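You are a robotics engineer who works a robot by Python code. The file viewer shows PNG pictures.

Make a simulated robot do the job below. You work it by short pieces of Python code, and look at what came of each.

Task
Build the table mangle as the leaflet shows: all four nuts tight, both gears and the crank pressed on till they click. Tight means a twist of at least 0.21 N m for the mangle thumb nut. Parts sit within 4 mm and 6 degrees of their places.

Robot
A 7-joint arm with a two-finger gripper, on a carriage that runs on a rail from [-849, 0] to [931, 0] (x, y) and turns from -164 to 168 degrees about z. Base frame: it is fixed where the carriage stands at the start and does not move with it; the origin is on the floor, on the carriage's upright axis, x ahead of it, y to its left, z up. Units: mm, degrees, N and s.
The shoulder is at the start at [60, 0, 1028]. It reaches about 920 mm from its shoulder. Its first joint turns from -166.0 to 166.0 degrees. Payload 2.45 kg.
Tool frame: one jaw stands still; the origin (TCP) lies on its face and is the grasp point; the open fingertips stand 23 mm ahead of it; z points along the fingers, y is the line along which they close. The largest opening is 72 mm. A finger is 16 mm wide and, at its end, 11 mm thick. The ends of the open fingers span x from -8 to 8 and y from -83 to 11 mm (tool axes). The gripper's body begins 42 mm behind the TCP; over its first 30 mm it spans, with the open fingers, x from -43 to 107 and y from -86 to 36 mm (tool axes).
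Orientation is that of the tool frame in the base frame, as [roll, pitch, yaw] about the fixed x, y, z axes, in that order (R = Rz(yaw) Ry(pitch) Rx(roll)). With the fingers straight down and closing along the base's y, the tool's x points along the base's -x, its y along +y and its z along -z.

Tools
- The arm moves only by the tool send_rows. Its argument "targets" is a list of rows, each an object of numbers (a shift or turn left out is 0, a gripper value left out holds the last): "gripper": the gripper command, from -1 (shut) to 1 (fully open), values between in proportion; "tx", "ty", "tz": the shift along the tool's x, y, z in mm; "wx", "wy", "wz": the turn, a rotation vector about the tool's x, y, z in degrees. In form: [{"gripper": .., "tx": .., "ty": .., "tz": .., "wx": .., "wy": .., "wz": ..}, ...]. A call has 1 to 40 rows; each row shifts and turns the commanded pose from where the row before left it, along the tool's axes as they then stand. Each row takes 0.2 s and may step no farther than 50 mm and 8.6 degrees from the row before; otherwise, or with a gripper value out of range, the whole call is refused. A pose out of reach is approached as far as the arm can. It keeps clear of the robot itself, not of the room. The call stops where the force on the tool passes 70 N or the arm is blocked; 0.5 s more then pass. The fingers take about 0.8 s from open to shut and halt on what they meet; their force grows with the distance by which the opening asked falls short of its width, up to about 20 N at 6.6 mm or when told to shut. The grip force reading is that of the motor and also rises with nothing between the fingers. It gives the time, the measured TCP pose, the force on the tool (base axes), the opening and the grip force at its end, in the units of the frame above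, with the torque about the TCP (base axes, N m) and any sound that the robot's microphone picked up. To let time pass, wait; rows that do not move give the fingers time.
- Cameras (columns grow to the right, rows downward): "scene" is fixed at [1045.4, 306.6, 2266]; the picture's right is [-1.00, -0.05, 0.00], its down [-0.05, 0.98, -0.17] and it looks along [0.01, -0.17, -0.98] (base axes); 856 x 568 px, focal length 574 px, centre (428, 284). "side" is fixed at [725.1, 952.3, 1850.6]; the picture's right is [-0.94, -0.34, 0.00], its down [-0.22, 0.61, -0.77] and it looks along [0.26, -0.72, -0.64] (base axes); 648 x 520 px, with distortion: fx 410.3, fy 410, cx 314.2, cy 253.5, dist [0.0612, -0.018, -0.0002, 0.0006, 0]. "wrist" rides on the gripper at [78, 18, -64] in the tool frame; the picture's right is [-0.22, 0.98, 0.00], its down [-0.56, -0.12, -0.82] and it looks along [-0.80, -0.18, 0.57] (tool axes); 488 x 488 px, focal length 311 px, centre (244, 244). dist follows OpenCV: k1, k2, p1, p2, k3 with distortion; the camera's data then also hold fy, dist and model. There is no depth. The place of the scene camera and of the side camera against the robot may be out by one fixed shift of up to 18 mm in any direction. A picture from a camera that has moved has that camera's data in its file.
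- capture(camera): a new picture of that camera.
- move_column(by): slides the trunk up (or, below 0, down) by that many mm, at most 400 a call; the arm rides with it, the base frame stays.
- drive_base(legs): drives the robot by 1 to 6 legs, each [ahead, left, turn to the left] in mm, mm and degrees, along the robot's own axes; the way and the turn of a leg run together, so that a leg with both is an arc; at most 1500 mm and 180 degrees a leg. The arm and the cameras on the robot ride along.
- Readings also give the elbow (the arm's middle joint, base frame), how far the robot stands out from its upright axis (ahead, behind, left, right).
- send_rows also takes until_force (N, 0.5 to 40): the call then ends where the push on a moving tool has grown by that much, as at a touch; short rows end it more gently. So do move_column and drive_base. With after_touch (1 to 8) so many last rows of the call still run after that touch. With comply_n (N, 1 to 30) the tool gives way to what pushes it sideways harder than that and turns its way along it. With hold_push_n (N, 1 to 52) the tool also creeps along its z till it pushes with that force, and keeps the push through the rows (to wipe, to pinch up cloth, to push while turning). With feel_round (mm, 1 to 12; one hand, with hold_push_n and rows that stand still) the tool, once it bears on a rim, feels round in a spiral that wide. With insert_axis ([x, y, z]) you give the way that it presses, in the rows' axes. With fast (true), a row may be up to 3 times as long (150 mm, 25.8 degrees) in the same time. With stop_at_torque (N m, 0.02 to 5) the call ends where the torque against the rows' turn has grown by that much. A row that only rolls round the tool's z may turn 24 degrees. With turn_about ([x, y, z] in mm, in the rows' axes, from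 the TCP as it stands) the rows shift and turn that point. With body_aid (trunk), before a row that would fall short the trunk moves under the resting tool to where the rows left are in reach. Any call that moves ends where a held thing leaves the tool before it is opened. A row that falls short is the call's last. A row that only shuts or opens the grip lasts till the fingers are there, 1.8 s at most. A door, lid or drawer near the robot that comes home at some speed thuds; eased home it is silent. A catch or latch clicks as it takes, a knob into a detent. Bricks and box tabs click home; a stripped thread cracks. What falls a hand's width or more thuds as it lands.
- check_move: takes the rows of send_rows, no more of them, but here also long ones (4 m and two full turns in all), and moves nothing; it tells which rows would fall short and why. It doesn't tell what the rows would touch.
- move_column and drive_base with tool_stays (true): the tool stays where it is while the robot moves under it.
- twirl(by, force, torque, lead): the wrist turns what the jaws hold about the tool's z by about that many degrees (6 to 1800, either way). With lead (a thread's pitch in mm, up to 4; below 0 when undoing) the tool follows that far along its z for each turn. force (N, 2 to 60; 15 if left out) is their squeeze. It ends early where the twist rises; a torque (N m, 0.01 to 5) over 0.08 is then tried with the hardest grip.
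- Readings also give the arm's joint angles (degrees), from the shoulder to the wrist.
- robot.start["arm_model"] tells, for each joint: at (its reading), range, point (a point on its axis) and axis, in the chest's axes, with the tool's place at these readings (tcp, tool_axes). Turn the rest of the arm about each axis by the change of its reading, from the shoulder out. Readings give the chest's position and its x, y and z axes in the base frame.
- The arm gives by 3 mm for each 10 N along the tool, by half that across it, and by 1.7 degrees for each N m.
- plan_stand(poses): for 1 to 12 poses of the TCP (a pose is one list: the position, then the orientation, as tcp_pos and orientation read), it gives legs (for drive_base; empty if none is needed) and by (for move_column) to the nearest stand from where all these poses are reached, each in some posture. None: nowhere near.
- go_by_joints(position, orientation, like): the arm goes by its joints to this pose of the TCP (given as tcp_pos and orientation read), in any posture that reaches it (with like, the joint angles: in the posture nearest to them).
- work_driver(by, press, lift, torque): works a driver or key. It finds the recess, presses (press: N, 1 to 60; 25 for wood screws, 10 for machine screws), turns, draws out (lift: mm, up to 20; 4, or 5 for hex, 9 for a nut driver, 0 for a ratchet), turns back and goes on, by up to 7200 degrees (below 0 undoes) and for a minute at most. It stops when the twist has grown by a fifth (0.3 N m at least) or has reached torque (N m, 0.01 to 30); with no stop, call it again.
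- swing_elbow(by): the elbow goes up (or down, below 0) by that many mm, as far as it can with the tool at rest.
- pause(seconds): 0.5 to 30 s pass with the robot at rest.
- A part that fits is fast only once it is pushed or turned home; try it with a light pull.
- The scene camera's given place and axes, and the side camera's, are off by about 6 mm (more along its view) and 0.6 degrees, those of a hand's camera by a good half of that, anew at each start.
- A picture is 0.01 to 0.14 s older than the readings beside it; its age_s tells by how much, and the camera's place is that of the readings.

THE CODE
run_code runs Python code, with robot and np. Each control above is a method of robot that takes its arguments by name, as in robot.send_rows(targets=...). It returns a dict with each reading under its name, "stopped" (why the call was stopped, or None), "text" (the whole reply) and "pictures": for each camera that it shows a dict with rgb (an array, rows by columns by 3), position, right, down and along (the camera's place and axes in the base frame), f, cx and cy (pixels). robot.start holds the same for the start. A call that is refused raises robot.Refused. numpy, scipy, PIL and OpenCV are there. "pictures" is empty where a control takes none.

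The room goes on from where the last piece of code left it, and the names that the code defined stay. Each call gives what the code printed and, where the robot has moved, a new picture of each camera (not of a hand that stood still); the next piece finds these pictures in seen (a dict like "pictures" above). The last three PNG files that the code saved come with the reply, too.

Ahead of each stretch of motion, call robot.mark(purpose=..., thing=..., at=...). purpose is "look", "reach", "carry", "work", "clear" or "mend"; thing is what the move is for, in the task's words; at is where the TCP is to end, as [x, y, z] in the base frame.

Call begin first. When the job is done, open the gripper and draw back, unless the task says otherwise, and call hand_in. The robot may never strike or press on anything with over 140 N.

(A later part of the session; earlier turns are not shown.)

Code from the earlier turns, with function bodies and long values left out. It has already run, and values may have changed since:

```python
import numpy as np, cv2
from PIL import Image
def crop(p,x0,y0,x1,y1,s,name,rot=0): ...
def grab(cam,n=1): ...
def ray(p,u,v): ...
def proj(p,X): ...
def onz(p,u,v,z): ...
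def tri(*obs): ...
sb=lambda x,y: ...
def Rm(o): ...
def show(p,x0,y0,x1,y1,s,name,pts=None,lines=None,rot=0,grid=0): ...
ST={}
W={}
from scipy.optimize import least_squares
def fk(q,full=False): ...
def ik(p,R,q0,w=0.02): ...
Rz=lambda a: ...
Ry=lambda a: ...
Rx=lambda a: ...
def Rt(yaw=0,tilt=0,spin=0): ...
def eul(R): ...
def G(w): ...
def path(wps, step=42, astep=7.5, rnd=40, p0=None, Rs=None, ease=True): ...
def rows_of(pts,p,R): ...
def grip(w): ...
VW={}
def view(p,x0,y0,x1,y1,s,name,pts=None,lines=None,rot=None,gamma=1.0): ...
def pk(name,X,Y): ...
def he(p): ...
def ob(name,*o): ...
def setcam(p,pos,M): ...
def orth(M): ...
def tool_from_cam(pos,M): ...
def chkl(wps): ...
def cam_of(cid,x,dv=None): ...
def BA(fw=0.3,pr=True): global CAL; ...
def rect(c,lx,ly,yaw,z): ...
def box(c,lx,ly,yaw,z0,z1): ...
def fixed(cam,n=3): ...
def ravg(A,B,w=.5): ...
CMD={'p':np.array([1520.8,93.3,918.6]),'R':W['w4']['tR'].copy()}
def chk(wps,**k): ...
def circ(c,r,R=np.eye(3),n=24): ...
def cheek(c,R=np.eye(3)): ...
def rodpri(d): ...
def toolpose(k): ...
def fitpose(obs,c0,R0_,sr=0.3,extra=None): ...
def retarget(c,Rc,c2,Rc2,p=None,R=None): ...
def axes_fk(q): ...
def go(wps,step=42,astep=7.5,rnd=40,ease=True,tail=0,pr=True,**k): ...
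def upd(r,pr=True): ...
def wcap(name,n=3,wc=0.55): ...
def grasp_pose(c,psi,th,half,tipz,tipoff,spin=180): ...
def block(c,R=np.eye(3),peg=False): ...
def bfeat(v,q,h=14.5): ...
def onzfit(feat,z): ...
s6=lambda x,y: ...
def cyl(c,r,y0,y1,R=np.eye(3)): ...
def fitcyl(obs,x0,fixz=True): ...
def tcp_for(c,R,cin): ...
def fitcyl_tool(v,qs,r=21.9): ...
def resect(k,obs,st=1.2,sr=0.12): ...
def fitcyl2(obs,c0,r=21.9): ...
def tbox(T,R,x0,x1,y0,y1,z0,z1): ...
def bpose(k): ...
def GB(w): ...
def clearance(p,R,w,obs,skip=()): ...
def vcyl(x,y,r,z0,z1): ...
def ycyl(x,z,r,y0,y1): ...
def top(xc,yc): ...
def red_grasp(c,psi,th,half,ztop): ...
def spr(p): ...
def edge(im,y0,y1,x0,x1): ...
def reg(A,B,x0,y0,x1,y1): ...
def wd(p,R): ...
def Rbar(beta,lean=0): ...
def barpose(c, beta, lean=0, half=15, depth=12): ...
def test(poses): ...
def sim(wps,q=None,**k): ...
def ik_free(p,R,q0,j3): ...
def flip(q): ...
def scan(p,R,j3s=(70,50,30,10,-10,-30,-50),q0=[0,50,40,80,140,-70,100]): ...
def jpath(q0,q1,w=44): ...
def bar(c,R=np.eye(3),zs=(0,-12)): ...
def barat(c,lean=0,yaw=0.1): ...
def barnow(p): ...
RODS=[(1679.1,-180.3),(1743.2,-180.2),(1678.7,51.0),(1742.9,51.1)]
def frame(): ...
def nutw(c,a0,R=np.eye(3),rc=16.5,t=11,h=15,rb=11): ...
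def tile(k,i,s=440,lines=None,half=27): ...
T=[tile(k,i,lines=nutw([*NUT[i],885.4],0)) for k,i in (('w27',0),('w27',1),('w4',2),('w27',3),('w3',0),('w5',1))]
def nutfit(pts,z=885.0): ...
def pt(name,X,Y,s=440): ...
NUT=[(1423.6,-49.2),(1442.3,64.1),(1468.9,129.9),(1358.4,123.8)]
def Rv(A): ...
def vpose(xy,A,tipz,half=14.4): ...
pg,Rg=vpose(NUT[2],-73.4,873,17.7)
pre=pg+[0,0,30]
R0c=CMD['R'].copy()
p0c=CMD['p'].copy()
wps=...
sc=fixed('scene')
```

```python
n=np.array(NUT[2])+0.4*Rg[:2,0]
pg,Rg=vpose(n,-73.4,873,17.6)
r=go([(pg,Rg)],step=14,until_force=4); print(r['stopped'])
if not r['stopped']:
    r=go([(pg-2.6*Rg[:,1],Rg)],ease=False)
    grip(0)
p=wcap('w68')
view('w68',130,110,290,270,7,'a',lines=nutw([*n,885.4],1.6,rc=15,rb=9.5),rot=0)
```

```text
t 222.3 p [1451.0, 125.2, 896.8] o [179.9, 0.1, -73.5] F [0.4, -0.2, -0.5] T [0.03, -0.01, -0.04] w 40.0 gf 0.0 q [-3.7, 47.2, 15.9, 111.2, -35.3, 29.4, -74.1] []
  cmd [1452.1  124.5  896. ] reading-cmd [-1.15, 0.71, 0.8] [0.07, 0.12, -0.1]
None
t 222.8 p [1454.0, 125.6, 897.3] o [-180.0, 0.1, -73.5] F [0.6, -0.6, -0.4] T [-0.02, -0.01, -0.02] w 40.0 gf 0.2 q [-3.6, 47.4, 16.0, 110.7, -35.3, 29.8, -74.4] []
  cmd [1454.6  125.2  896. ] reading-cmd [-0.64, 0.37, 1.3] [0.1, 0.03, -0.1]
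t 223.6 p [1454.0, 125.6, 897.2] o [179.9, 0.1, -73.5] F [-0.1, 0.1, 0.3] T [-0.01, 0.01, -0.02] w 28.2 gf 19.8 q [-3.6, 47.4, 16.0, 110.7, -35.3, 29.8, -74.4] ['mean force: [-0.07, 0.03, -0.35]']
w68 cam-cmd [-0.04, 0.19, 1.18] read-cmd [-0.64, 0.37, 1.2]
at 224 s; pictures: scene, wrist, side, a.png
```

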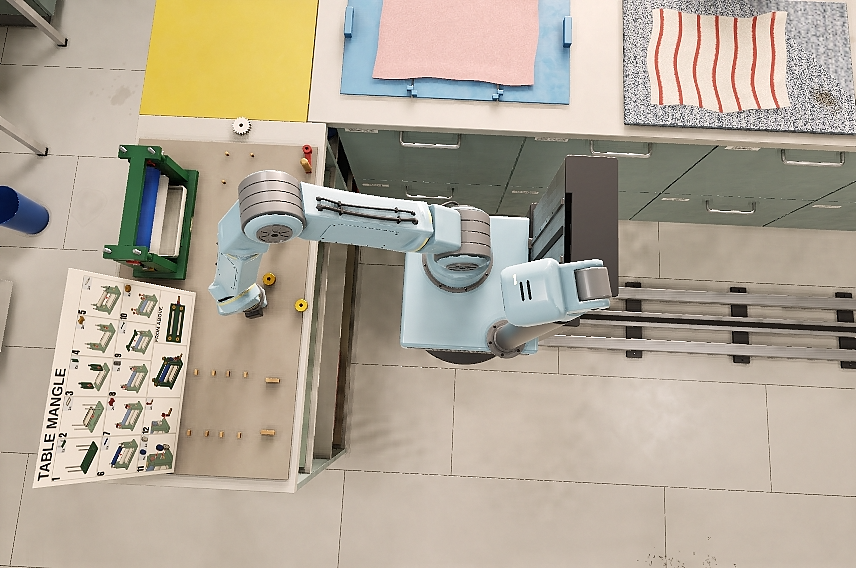

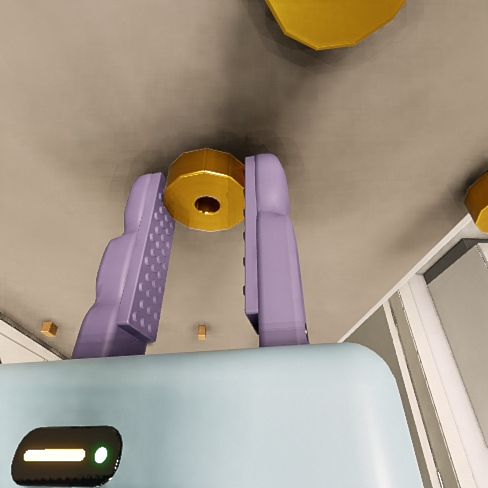

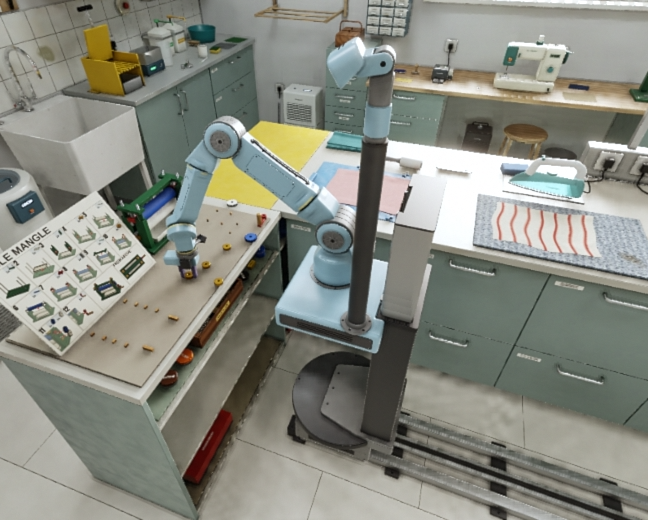

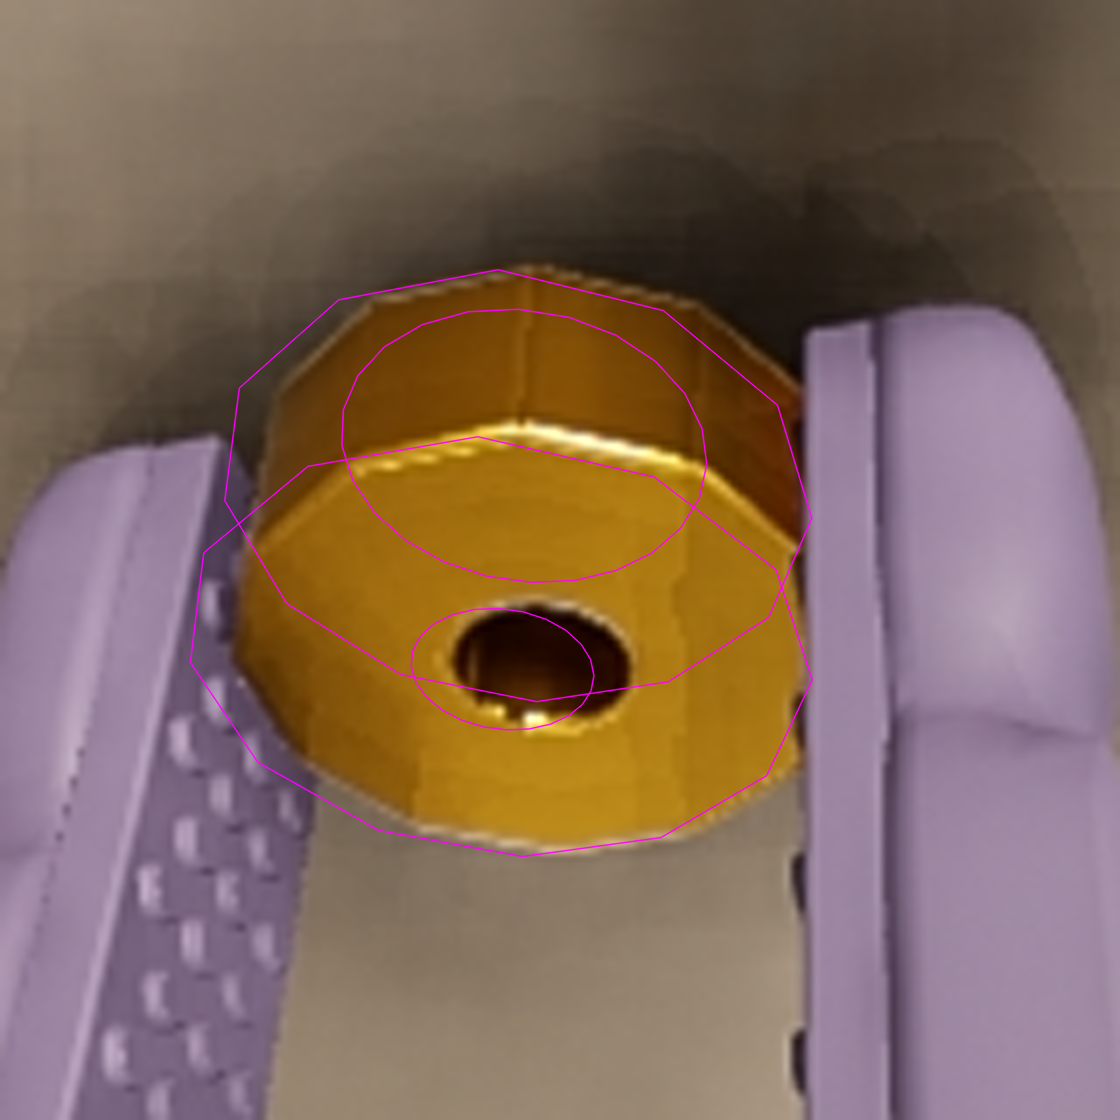

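```python
def nutpose(v,q,z0,rc=14.9):
    best=None
    for z in np.arange(z0-4,z0+4,.1):
        s,e=nutfit_([pk(v,*a) for a in q],z)
        if best is None or abs(s[2]-rc)<best[0]: best=(abs(s[2]-rc),np.array([s[0],s[1],z]),s[3],e)
    return best[1:]
def nutfit_(pts,z):
    X=np.array([onz(p_,u,v,z)[:2] for p_,u,v in pts])
    A=np.c_[2*X,np.ones(len(X))]; s=np.linalg.lstsq(A,(X**2).sum(1),rcond=None)[0]; c=s[:2]; r_=np.sqrt(s[2]+c@c)
    a=np.degrees(np.arctan2(*(X-c).T[::-1])); a0=np.degrees(np.angle(np.exp(1j*np.radians(a*12)).mean()))/12
    return np.r_[c,r_,a0],float(np.abs(np.linalg.norm(X-c,axis=1)-r_).max())
c,a0,e=nutpose('a',[(522,421),(705,465),(797,548),(347,465),(245,555),(232,655),(555,848),(690,832),(415,822)],885.4); print(c,a0,e)
nin=p['tR'].T@(c-p['tp']); print(nin, p['tR'].T@(onz(*pk('a',542,665),885.2)-p['tp']))
A0=-80
RN=Rv(A0); pH=np.array([*RODS[2],1069+9+15])-RN@nin; print(pH,wd(pH,RN))
wps=[(CMD['p']+[2,0,50],CMD['R']),(np.array([1610,65,1112.]),RN),(pH+[0,0,8],RN),(pH,RN)]
chk(wps,rnd=25)
robot.mark(purpose='carry',thing='thumb nut',at=[float(v) for v in pH-[0,0,13]])
r=go(wps,rnd=25)
p=wcap('w69')
def rodw(i,z1=1069): 
    x,y=RODS[i]; return [circ((x,y,z1),3),circ((x,y,z1-4),4),circ((x,y,1048),4)]
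BARC=np.array([1710.5,-64.9,1048.])
view('w69',110,40,330,260,5,'a',lines=rodw(2)+bar(BARC,zs=(0,)),rot=0)
```

```text
[1467.   128.8  885.3] 2.337177767354651 0.44133182022695294
[  0.3 -13.1  11.2] [ -0.  -13.2  11.3]
[1665.8   49.  1104.2] 703.2
11 every row is in reach
t 226.3 p [1665.8, 50.6, 1104.6] o [179.8, 0.3, -80.0] F [-0.1, -0.2, 0.4] T [0.02, 0.01, 0.01] w 28.2 gf 20.2 q [1.9, 55.8, 18.0, 46.1, -43.8, 95.9, -118.2] []
  cmd [1665.8   49.  1104.2] reading-cmd [0.01, 1.6, 0.39] [0.26, 0.25, 0.0]
w69 cam-cmd [0.35, -0.29, 0.01] read-cmd [0.01, 1.6, 0.39]
at 226 s; pictures: scene, wrist, side, a.png
```

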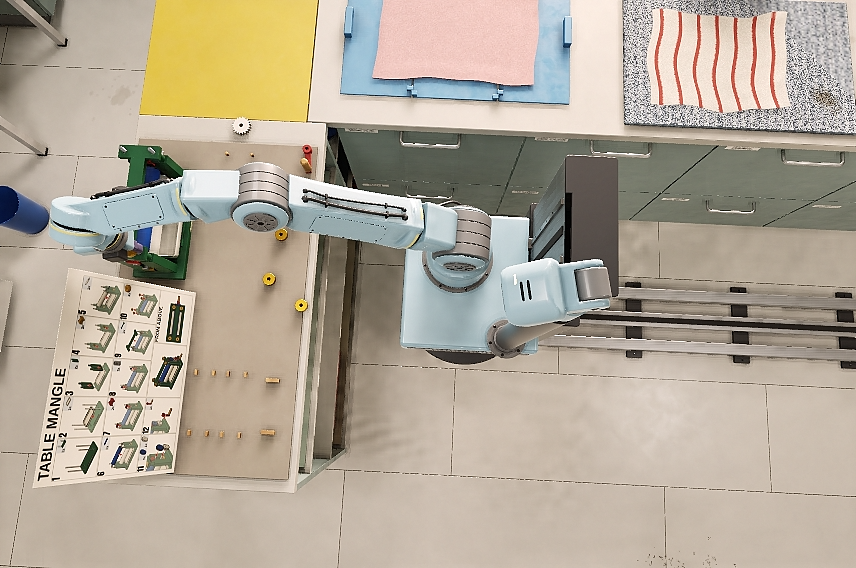

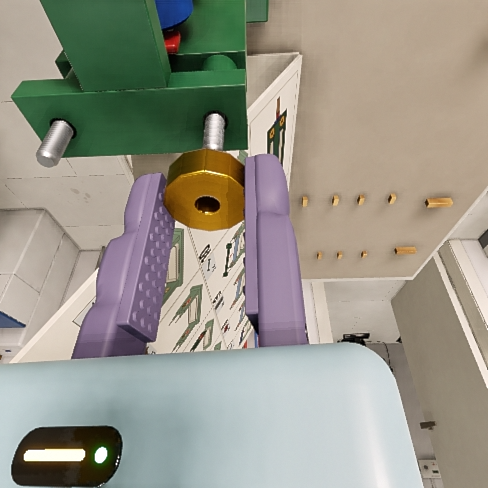

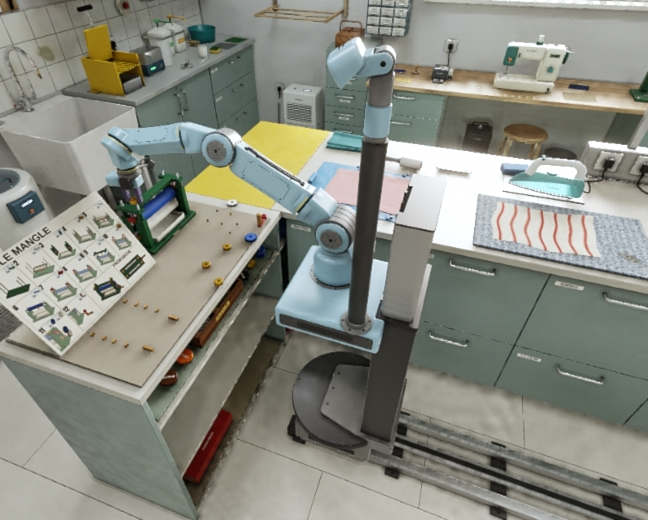

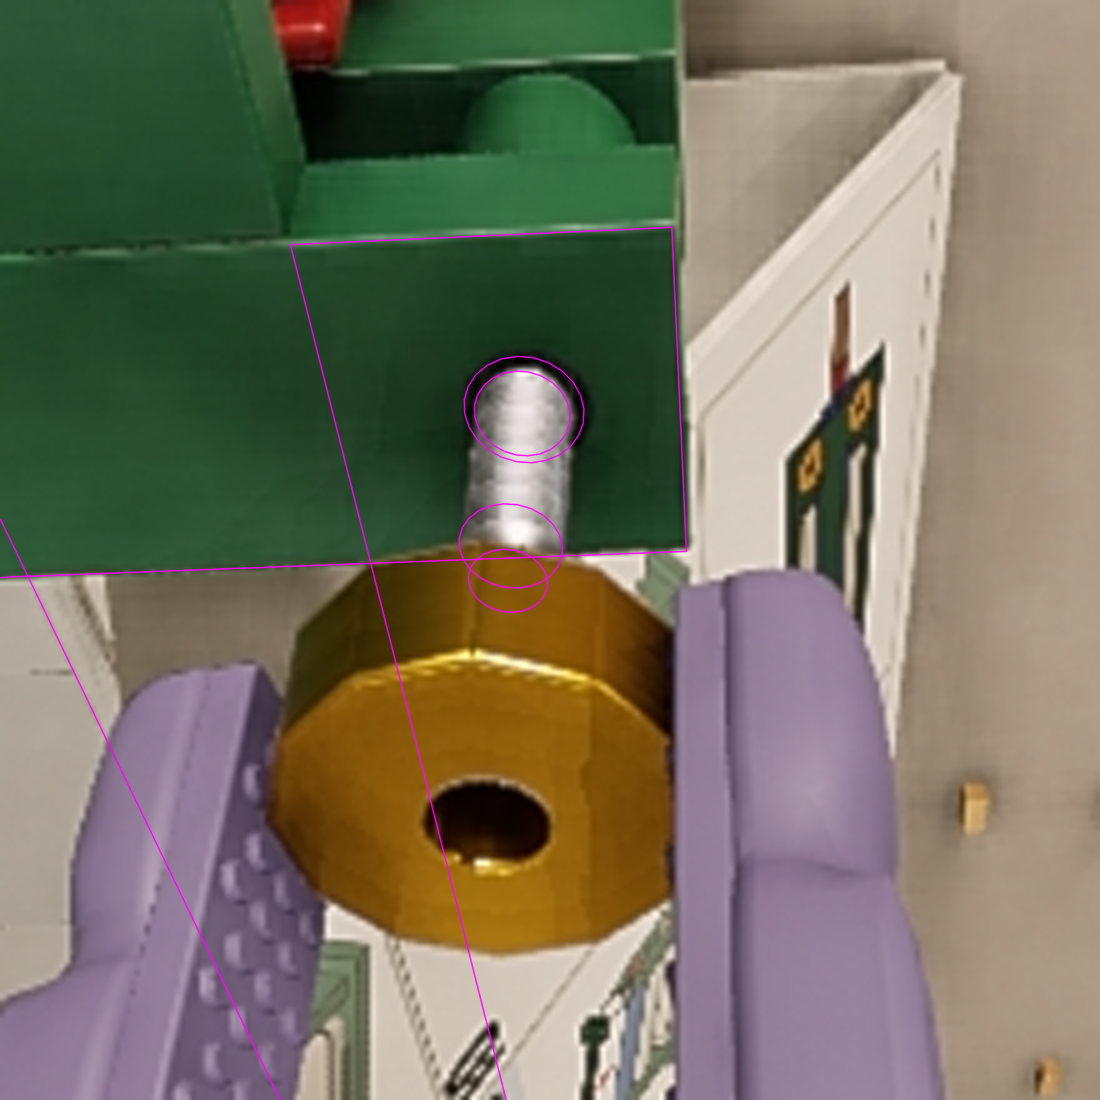

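```python
p1=CMD['p']+[-0.6,-0.6,-5]; p2=p1+[0,0,-14]
r=go([(p1,RN),(p2,RN)],step=4,rnd=0,until_force=4)
print(r['stopped'],'nut top',CMD['p']+RN@nin, ST['p']+RN@nin)
p=wcap('w70')
view('w70',110,40,330,260,5,'a',lines=rodw(2)+bar(BARC,zs=(0,)),rot=0)
```

```text
t 227.7 p [1664.5, 49.3, 1098.3] o [179.8, 0.2, -80.0] F [0.1, 0.4, -0.8] T [-0.04, 0.03, -0.02] w 28.2 gf 19.9 q [2.2, 55.8, 18.2, 47.3, -43.4, 94.4, -117.4] ["stopped in row 5: the force on the tool changed by as much as was asked; the commanded pose now lies on the row's line, as far along as the tool got"]
  cmd [1665.2   48.4 1098.3] reading-cmd [-0.69, 0.9, 0.0] [0.16, 0.23, 0.0]
stopped in row 5: the force on the tool changed by as much as was asked; the commanded pose now lies on the row's line, as far along as the tool got nut top [1678.1   50.4 1087.1] [1677.4   51.3 1087.1]
w70 cam-cmd [0.13, -1.72, -0.61] read-cmd [-0.69, 0.9, 0.0]
at 228 s; pictures: scene, wrist, side, a.png
```

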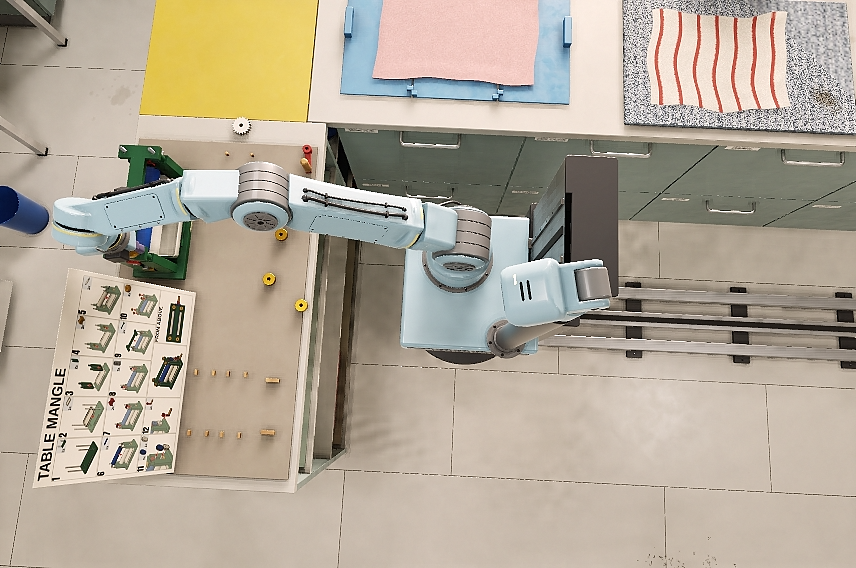

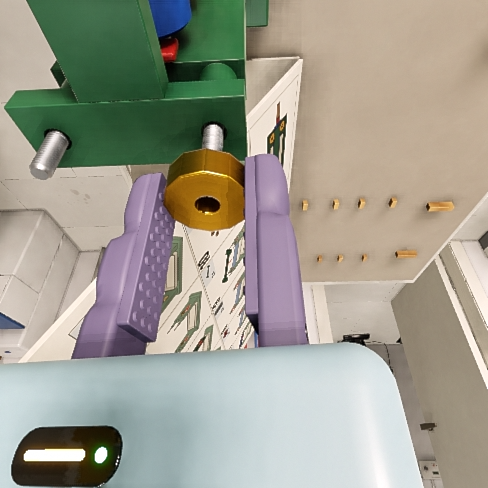

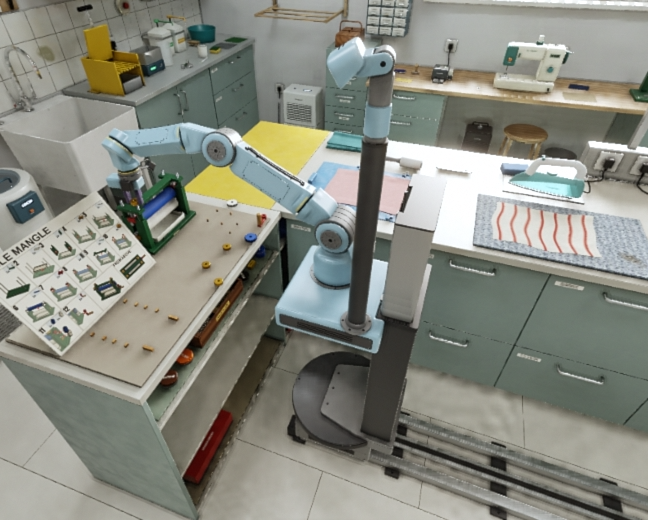

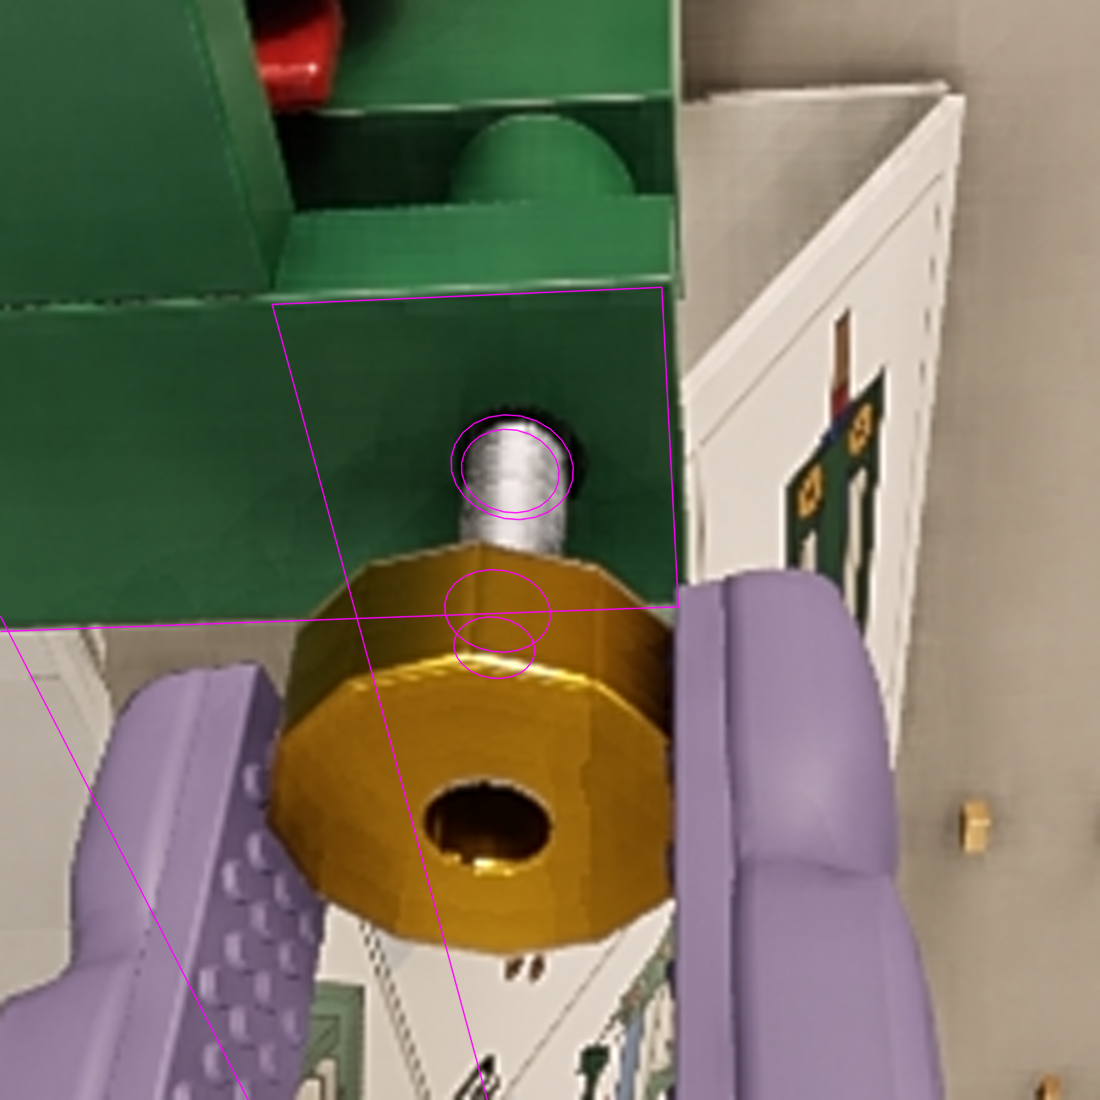

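```python
view('w70',0,80,130,200,9,'a',lines=rodw(3)+bar(BARC,zs=(0,)),rot=0)
view('w69',0,70,130,190,9,'b',lines=rodw(3)+bar(BARC,zs=(0,)),rot=0)
sd=fixed('side'); view(sd,110,175,160,225,20,'c',gamma=0.8)
```

```text
at 228 s; pictures: a.png, b.png, c.png
```

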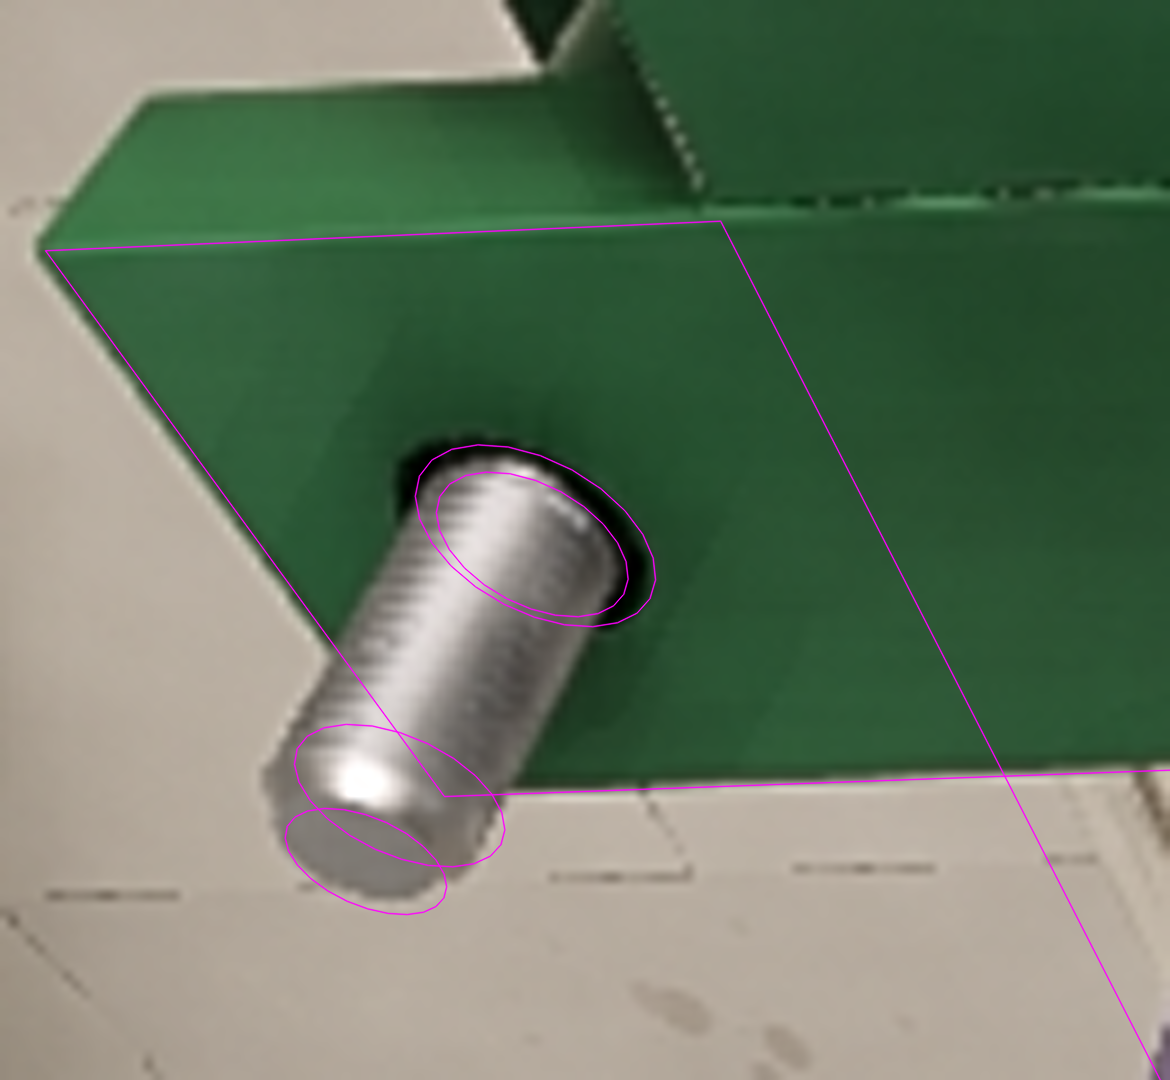

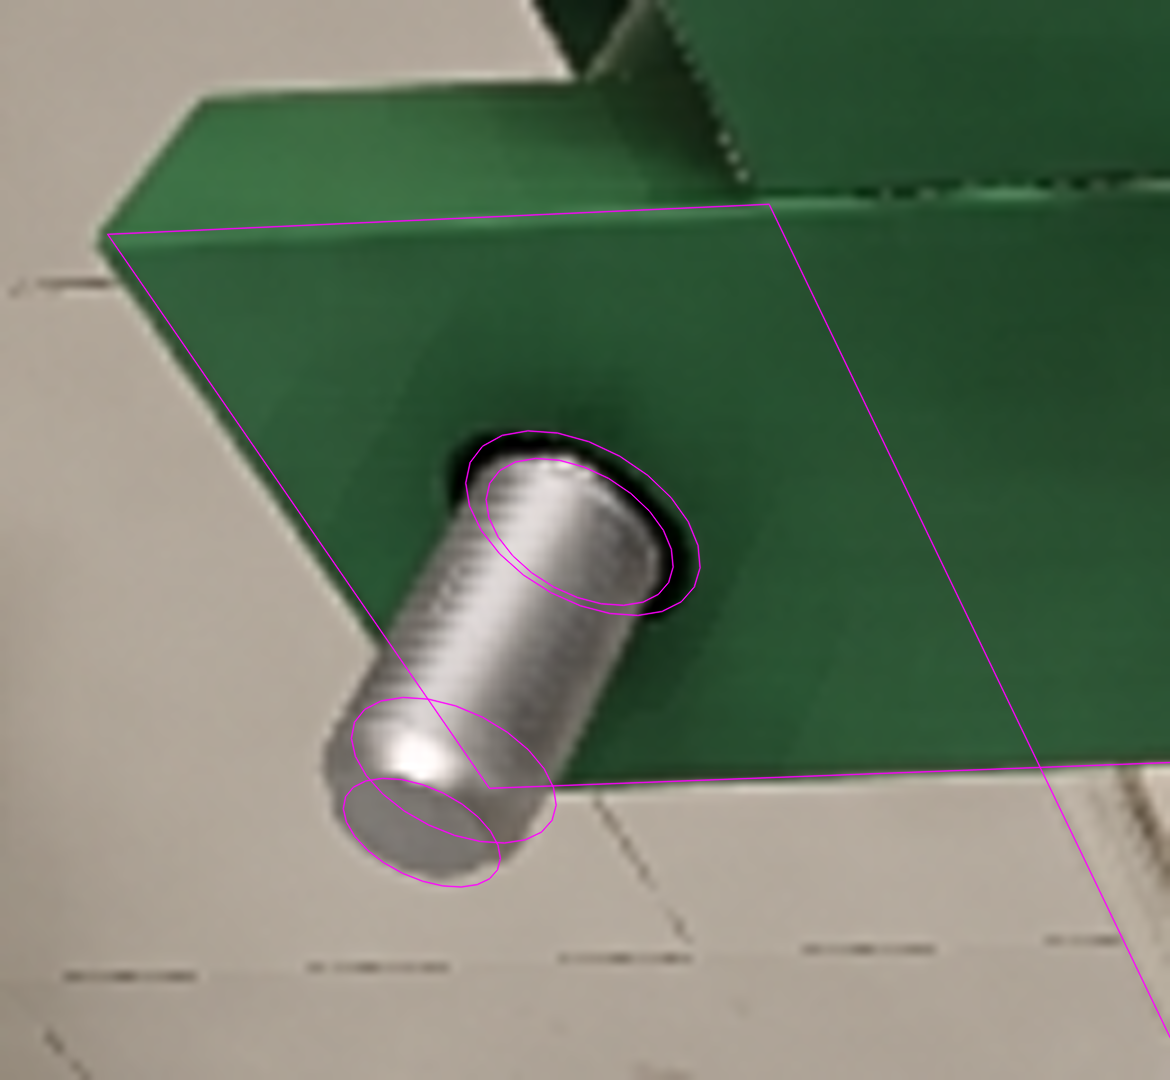

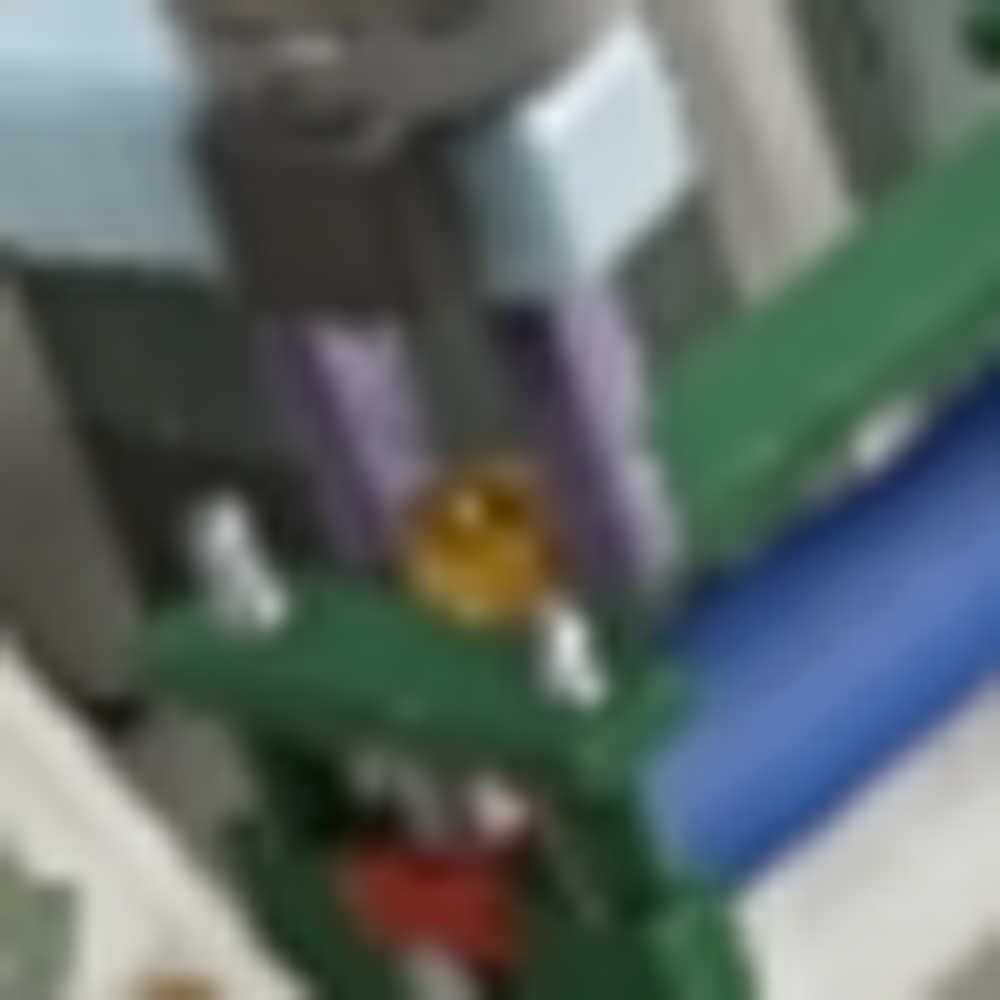

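```python
view('w70',170,80,270,180,11,'b',rot=0,gamma=0.7)
view('w70',0,80,130,200,9,'a',rot=0,gamma=0.7)
```

```text
at 228 s; pictures: b.png, a.png
```

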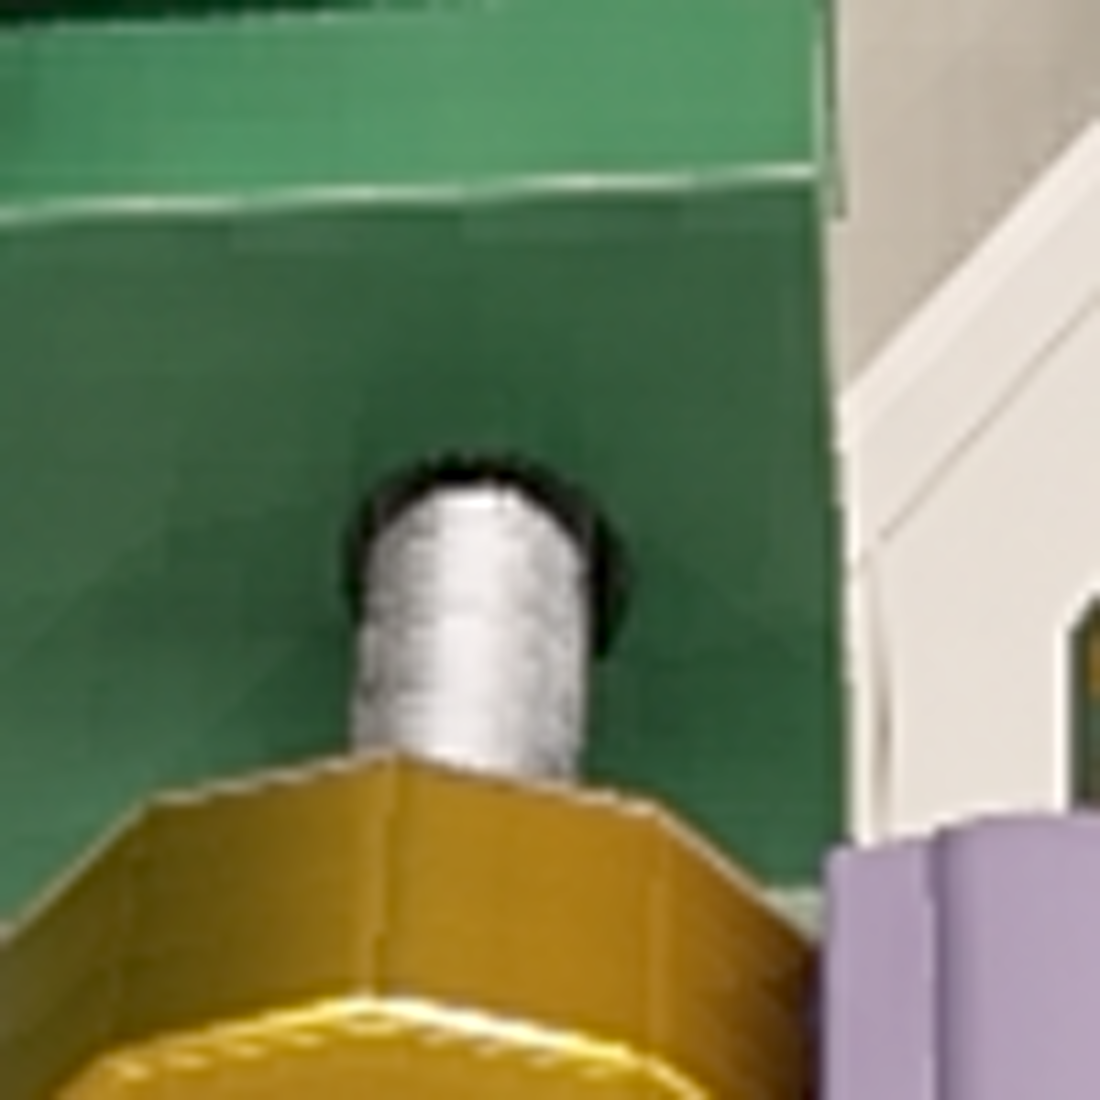

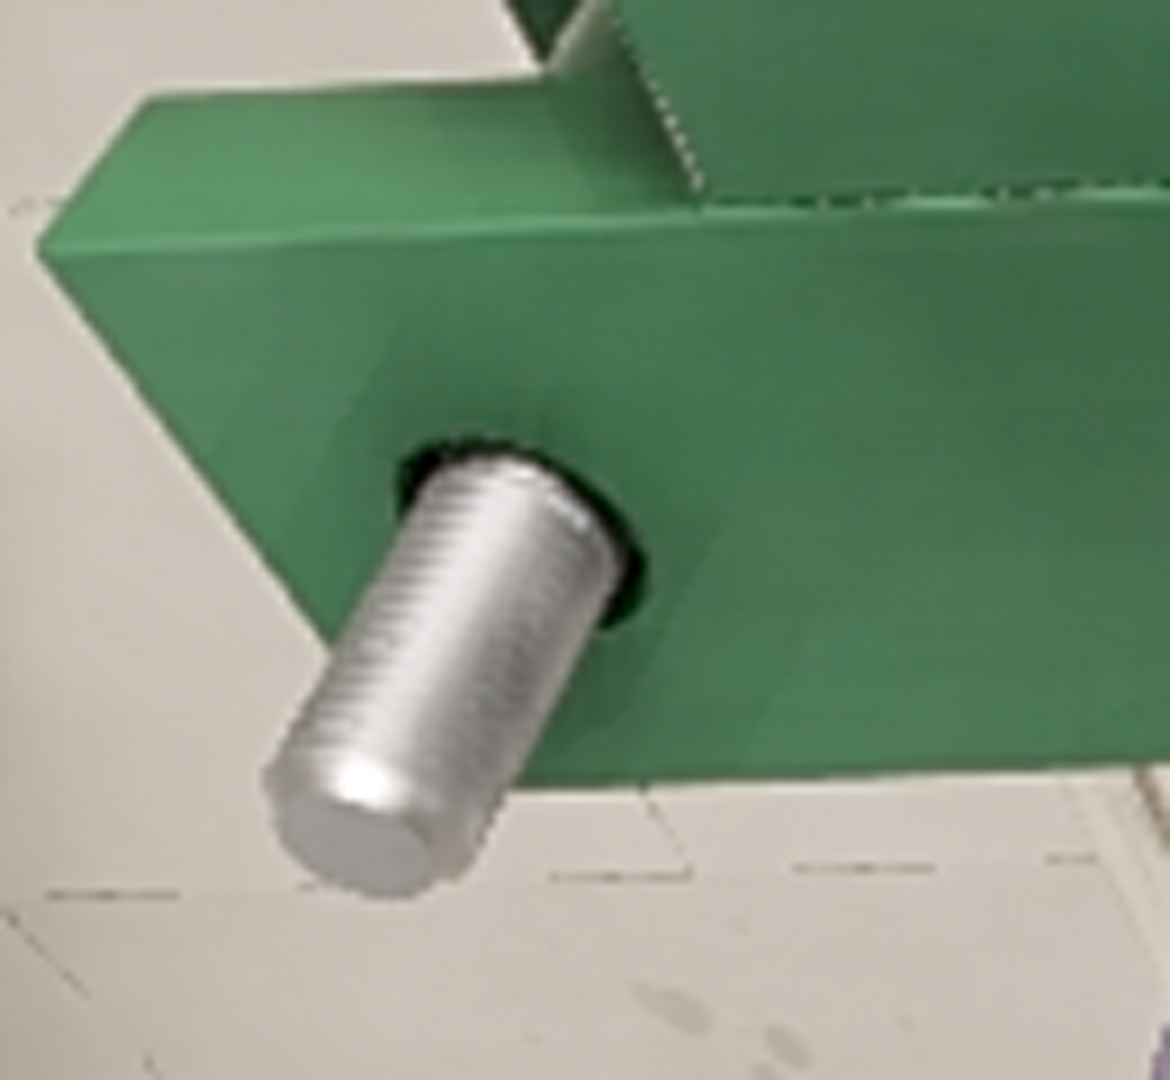

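```python
feat=[(pk('a',36,248),(45,100.6,0)),(pk('a',148,96),(45,100.6,-12)),(pk('b',822,172),(-45,100.6,0)),(pk('a',522,533),(32,115.6,0)),(pk('b',487,578),(-32,115.6,0)),(pk('b',858,884),(-45,130.6,0))]
p=W['w70']
for sr in (0.05,0.5):
    cb,Rb=fitpose([(o,np.array(X)-[0,115.6,0]) for o,X in feat],BARC+[0,115.6,0],np.eye(3),sr=sr); print(np.round(cb,2),np.round(eul(Rb),2),'near hole',np.round(cb+Rb@[-32,0,0],2))
print('nut',p['tp']+p['tR']@nin)
zt=cb[2]
print('far top',[ (z,np.round(onz(*pk('a',358,853),z)[:2],1).tolist()) for z in (1068,1069,1070,1071)])
print('near rod front at plate',onz(*pk('b',472,484),zt),'axis',onz(*pk('b',466,760),zt+9))
```

```text
res px [-0.6, -0.8, 0.3, -1.4, 0.0, 0.2, 1.1, 0.0, -0.1, 0.4, -0.3, 0.6]
[1709.5   49.4 1049.4] [-0. -0.  0.] near hole [1677.5   49.3 1049.4]
res px [-0.5, -0.0, 0.2, -0.6, -0.1, -0.2, 1.2, 0.6, -0.0, 0.1, -0.2, 0.1]
[1709.5   49.5 1049.4] [-0.1 -0.3  0.2] near hole [1677.5   49.4 1049.2]
nut [1677.9   50.3 1086.9]
far top [(1068, [1743.9, 51.4]), (1069, [1743.0, 50.6]), (1070, [1742.0, 49.7]), (1071, [1741.1, 48.8])]
near rod front at plate [1677.5   45.3 1049.4] axis [1677.9   50.1 1058.4]
at 228 s; pictures: none, as the robot has not moved
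```

```python
robot.mark(purpose='work',thing='thumb nut',at=[float(v) for v in CMD['p']+[-0.2,-0.8,-6]])
r=go([(CMD['p']+[-0.2,-0.8,-1],RN)],ease=False,tail=7,hold_push_n=6)
print(r['stopped'],'nut top',ST['p']+RN@nin)
p=wcap('w71')
view('w71',110,40,330,260,5,'a',lines=rodw(2)+bar(BARC,zs=(0,)),rot=0)
```

```text
t 229.6 p [1663.7, 48.9, 1080.8] o [-179.9, 0.3, -80.2] F [5.7, 0.7, 5.5] T [0.0, -0.13, -0.06] w 27.2 gf 19.4 q [2.7, 56.0, 18.6, 50.0, -42.3, 90.3, -115.1] ['mean force: [0.99, 0.02, 0.6]']
  cmd [1663.7   48.9 1080.8] reading-cmd [0.0, 0.0, 0.0] [0.0, 0.0, 0.0]
None nut top [1676.6   50.9 1069.6]
w71 cam-cmd [1.36, -1.92, 0.03] read-cmd [0.0, 0.0, 0.0]
at 230 s; pictures: scene, wrist, side, a.png
```

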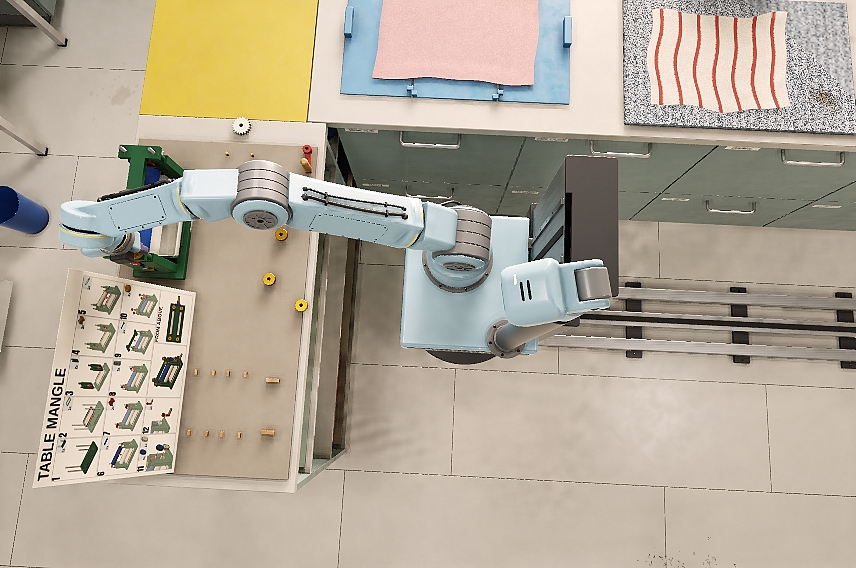

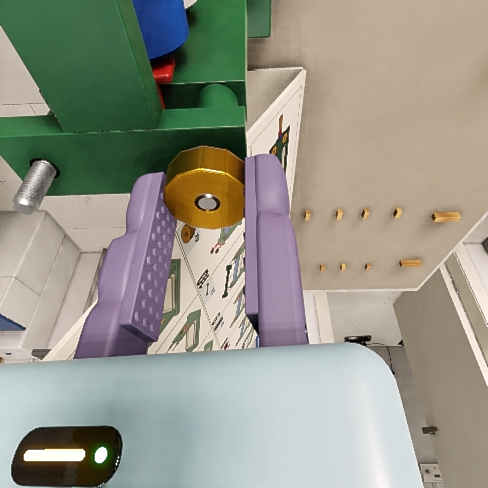

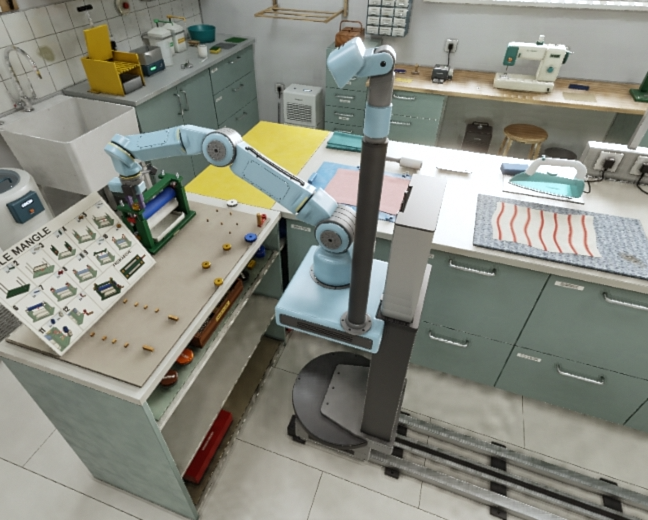

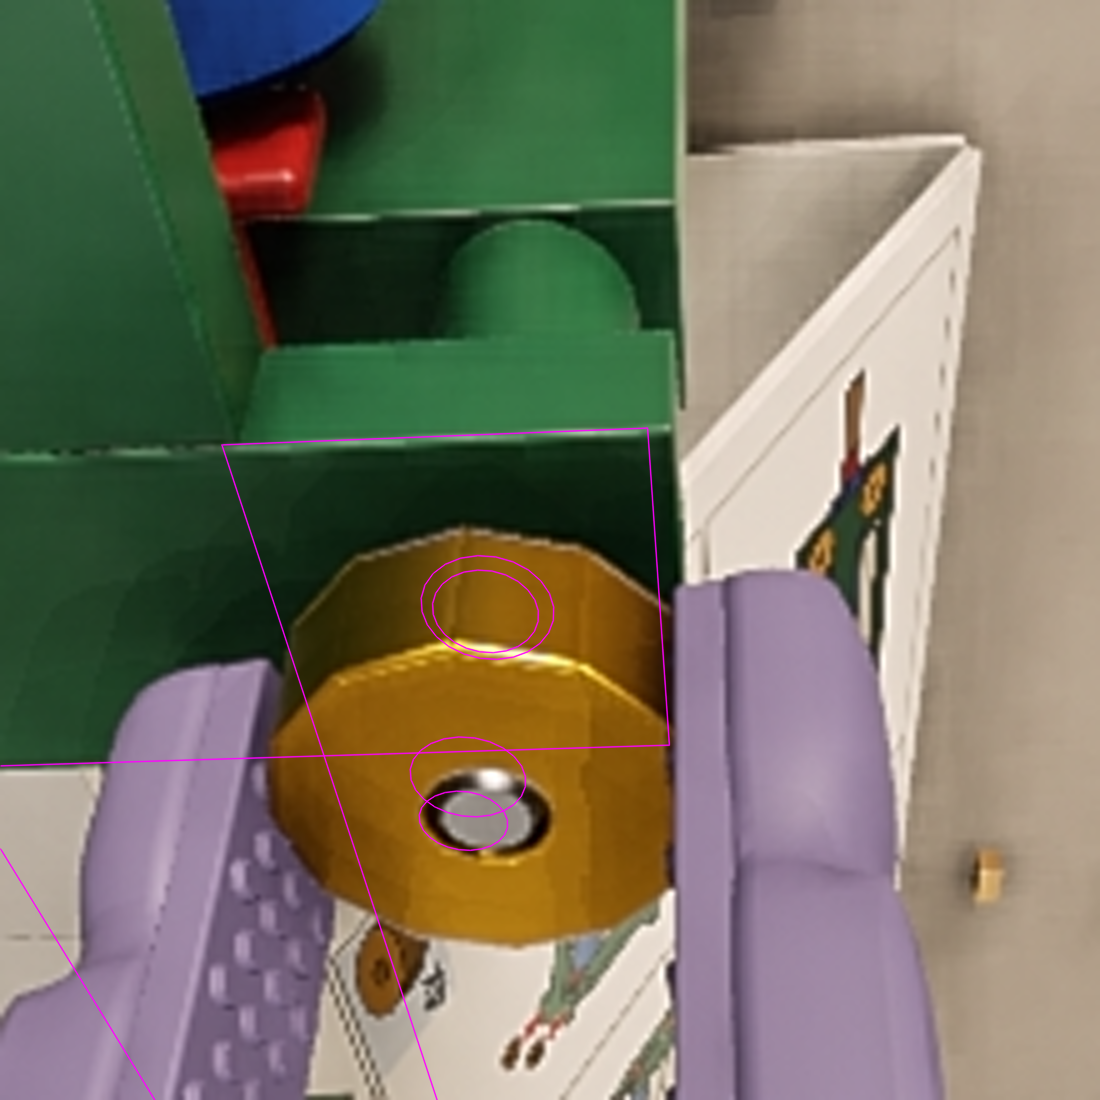

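```python
r=go([(CMD['p']+[0.8,0.1,0.6],CMD['R'])],ease=False,tail=1)
r=robot.twirl(by=360,force=15,torque=0.3,lead=1.25); upd(r); print(r['text'].split('\n')[-3:])
CMD['p'],CMD['R']=ST['p'].copy(),ST['R'].copy()
p=wcap('w72')
view('w72',110,40,330,260,5,'a',rot=0)
```

```text
t 230.1 p [1663.8, 48.9, 1080.8] o [-179.9, 0.3, -80.2] F [0.7, -1.6, 5.7] T [0.0, -0.1, -0.05] w 27.2 gf 20.3 q [2.6, 56.2, 18.5, 49.7, -42.4, 90.6, -115.2] []
  cmd [1664.5   49.  1081.4] reading-cmd [-0.7, -0.1, -0.6] [0.0, 0.0, -0.0]
t 271.4 p [1671.4, 35.3, 1089.0] o [178.7, 0.0, -47.6] F [3.8, 0.3, -0.3] T [-0.02, -0.05, 0.0] w 29.5 gf 19.8 q [-22.0, 68.2, -67.8, 43.6, 21.3, 112.6, 172.8] ['fingers rolled: 330.0', 'strokes: 7', 'stopped: the arm has no room for the strokes']
['fingers rolled: 330.0', 'strokes: 7', 'stopped: the arm has no room for the strokes']
w72 cam-cmd [1.44, 2.73, 0.56] read-cmd [0.0, 0.0, 0.0]
at 271 s; pictures: scene, wrist, side, a.png
```

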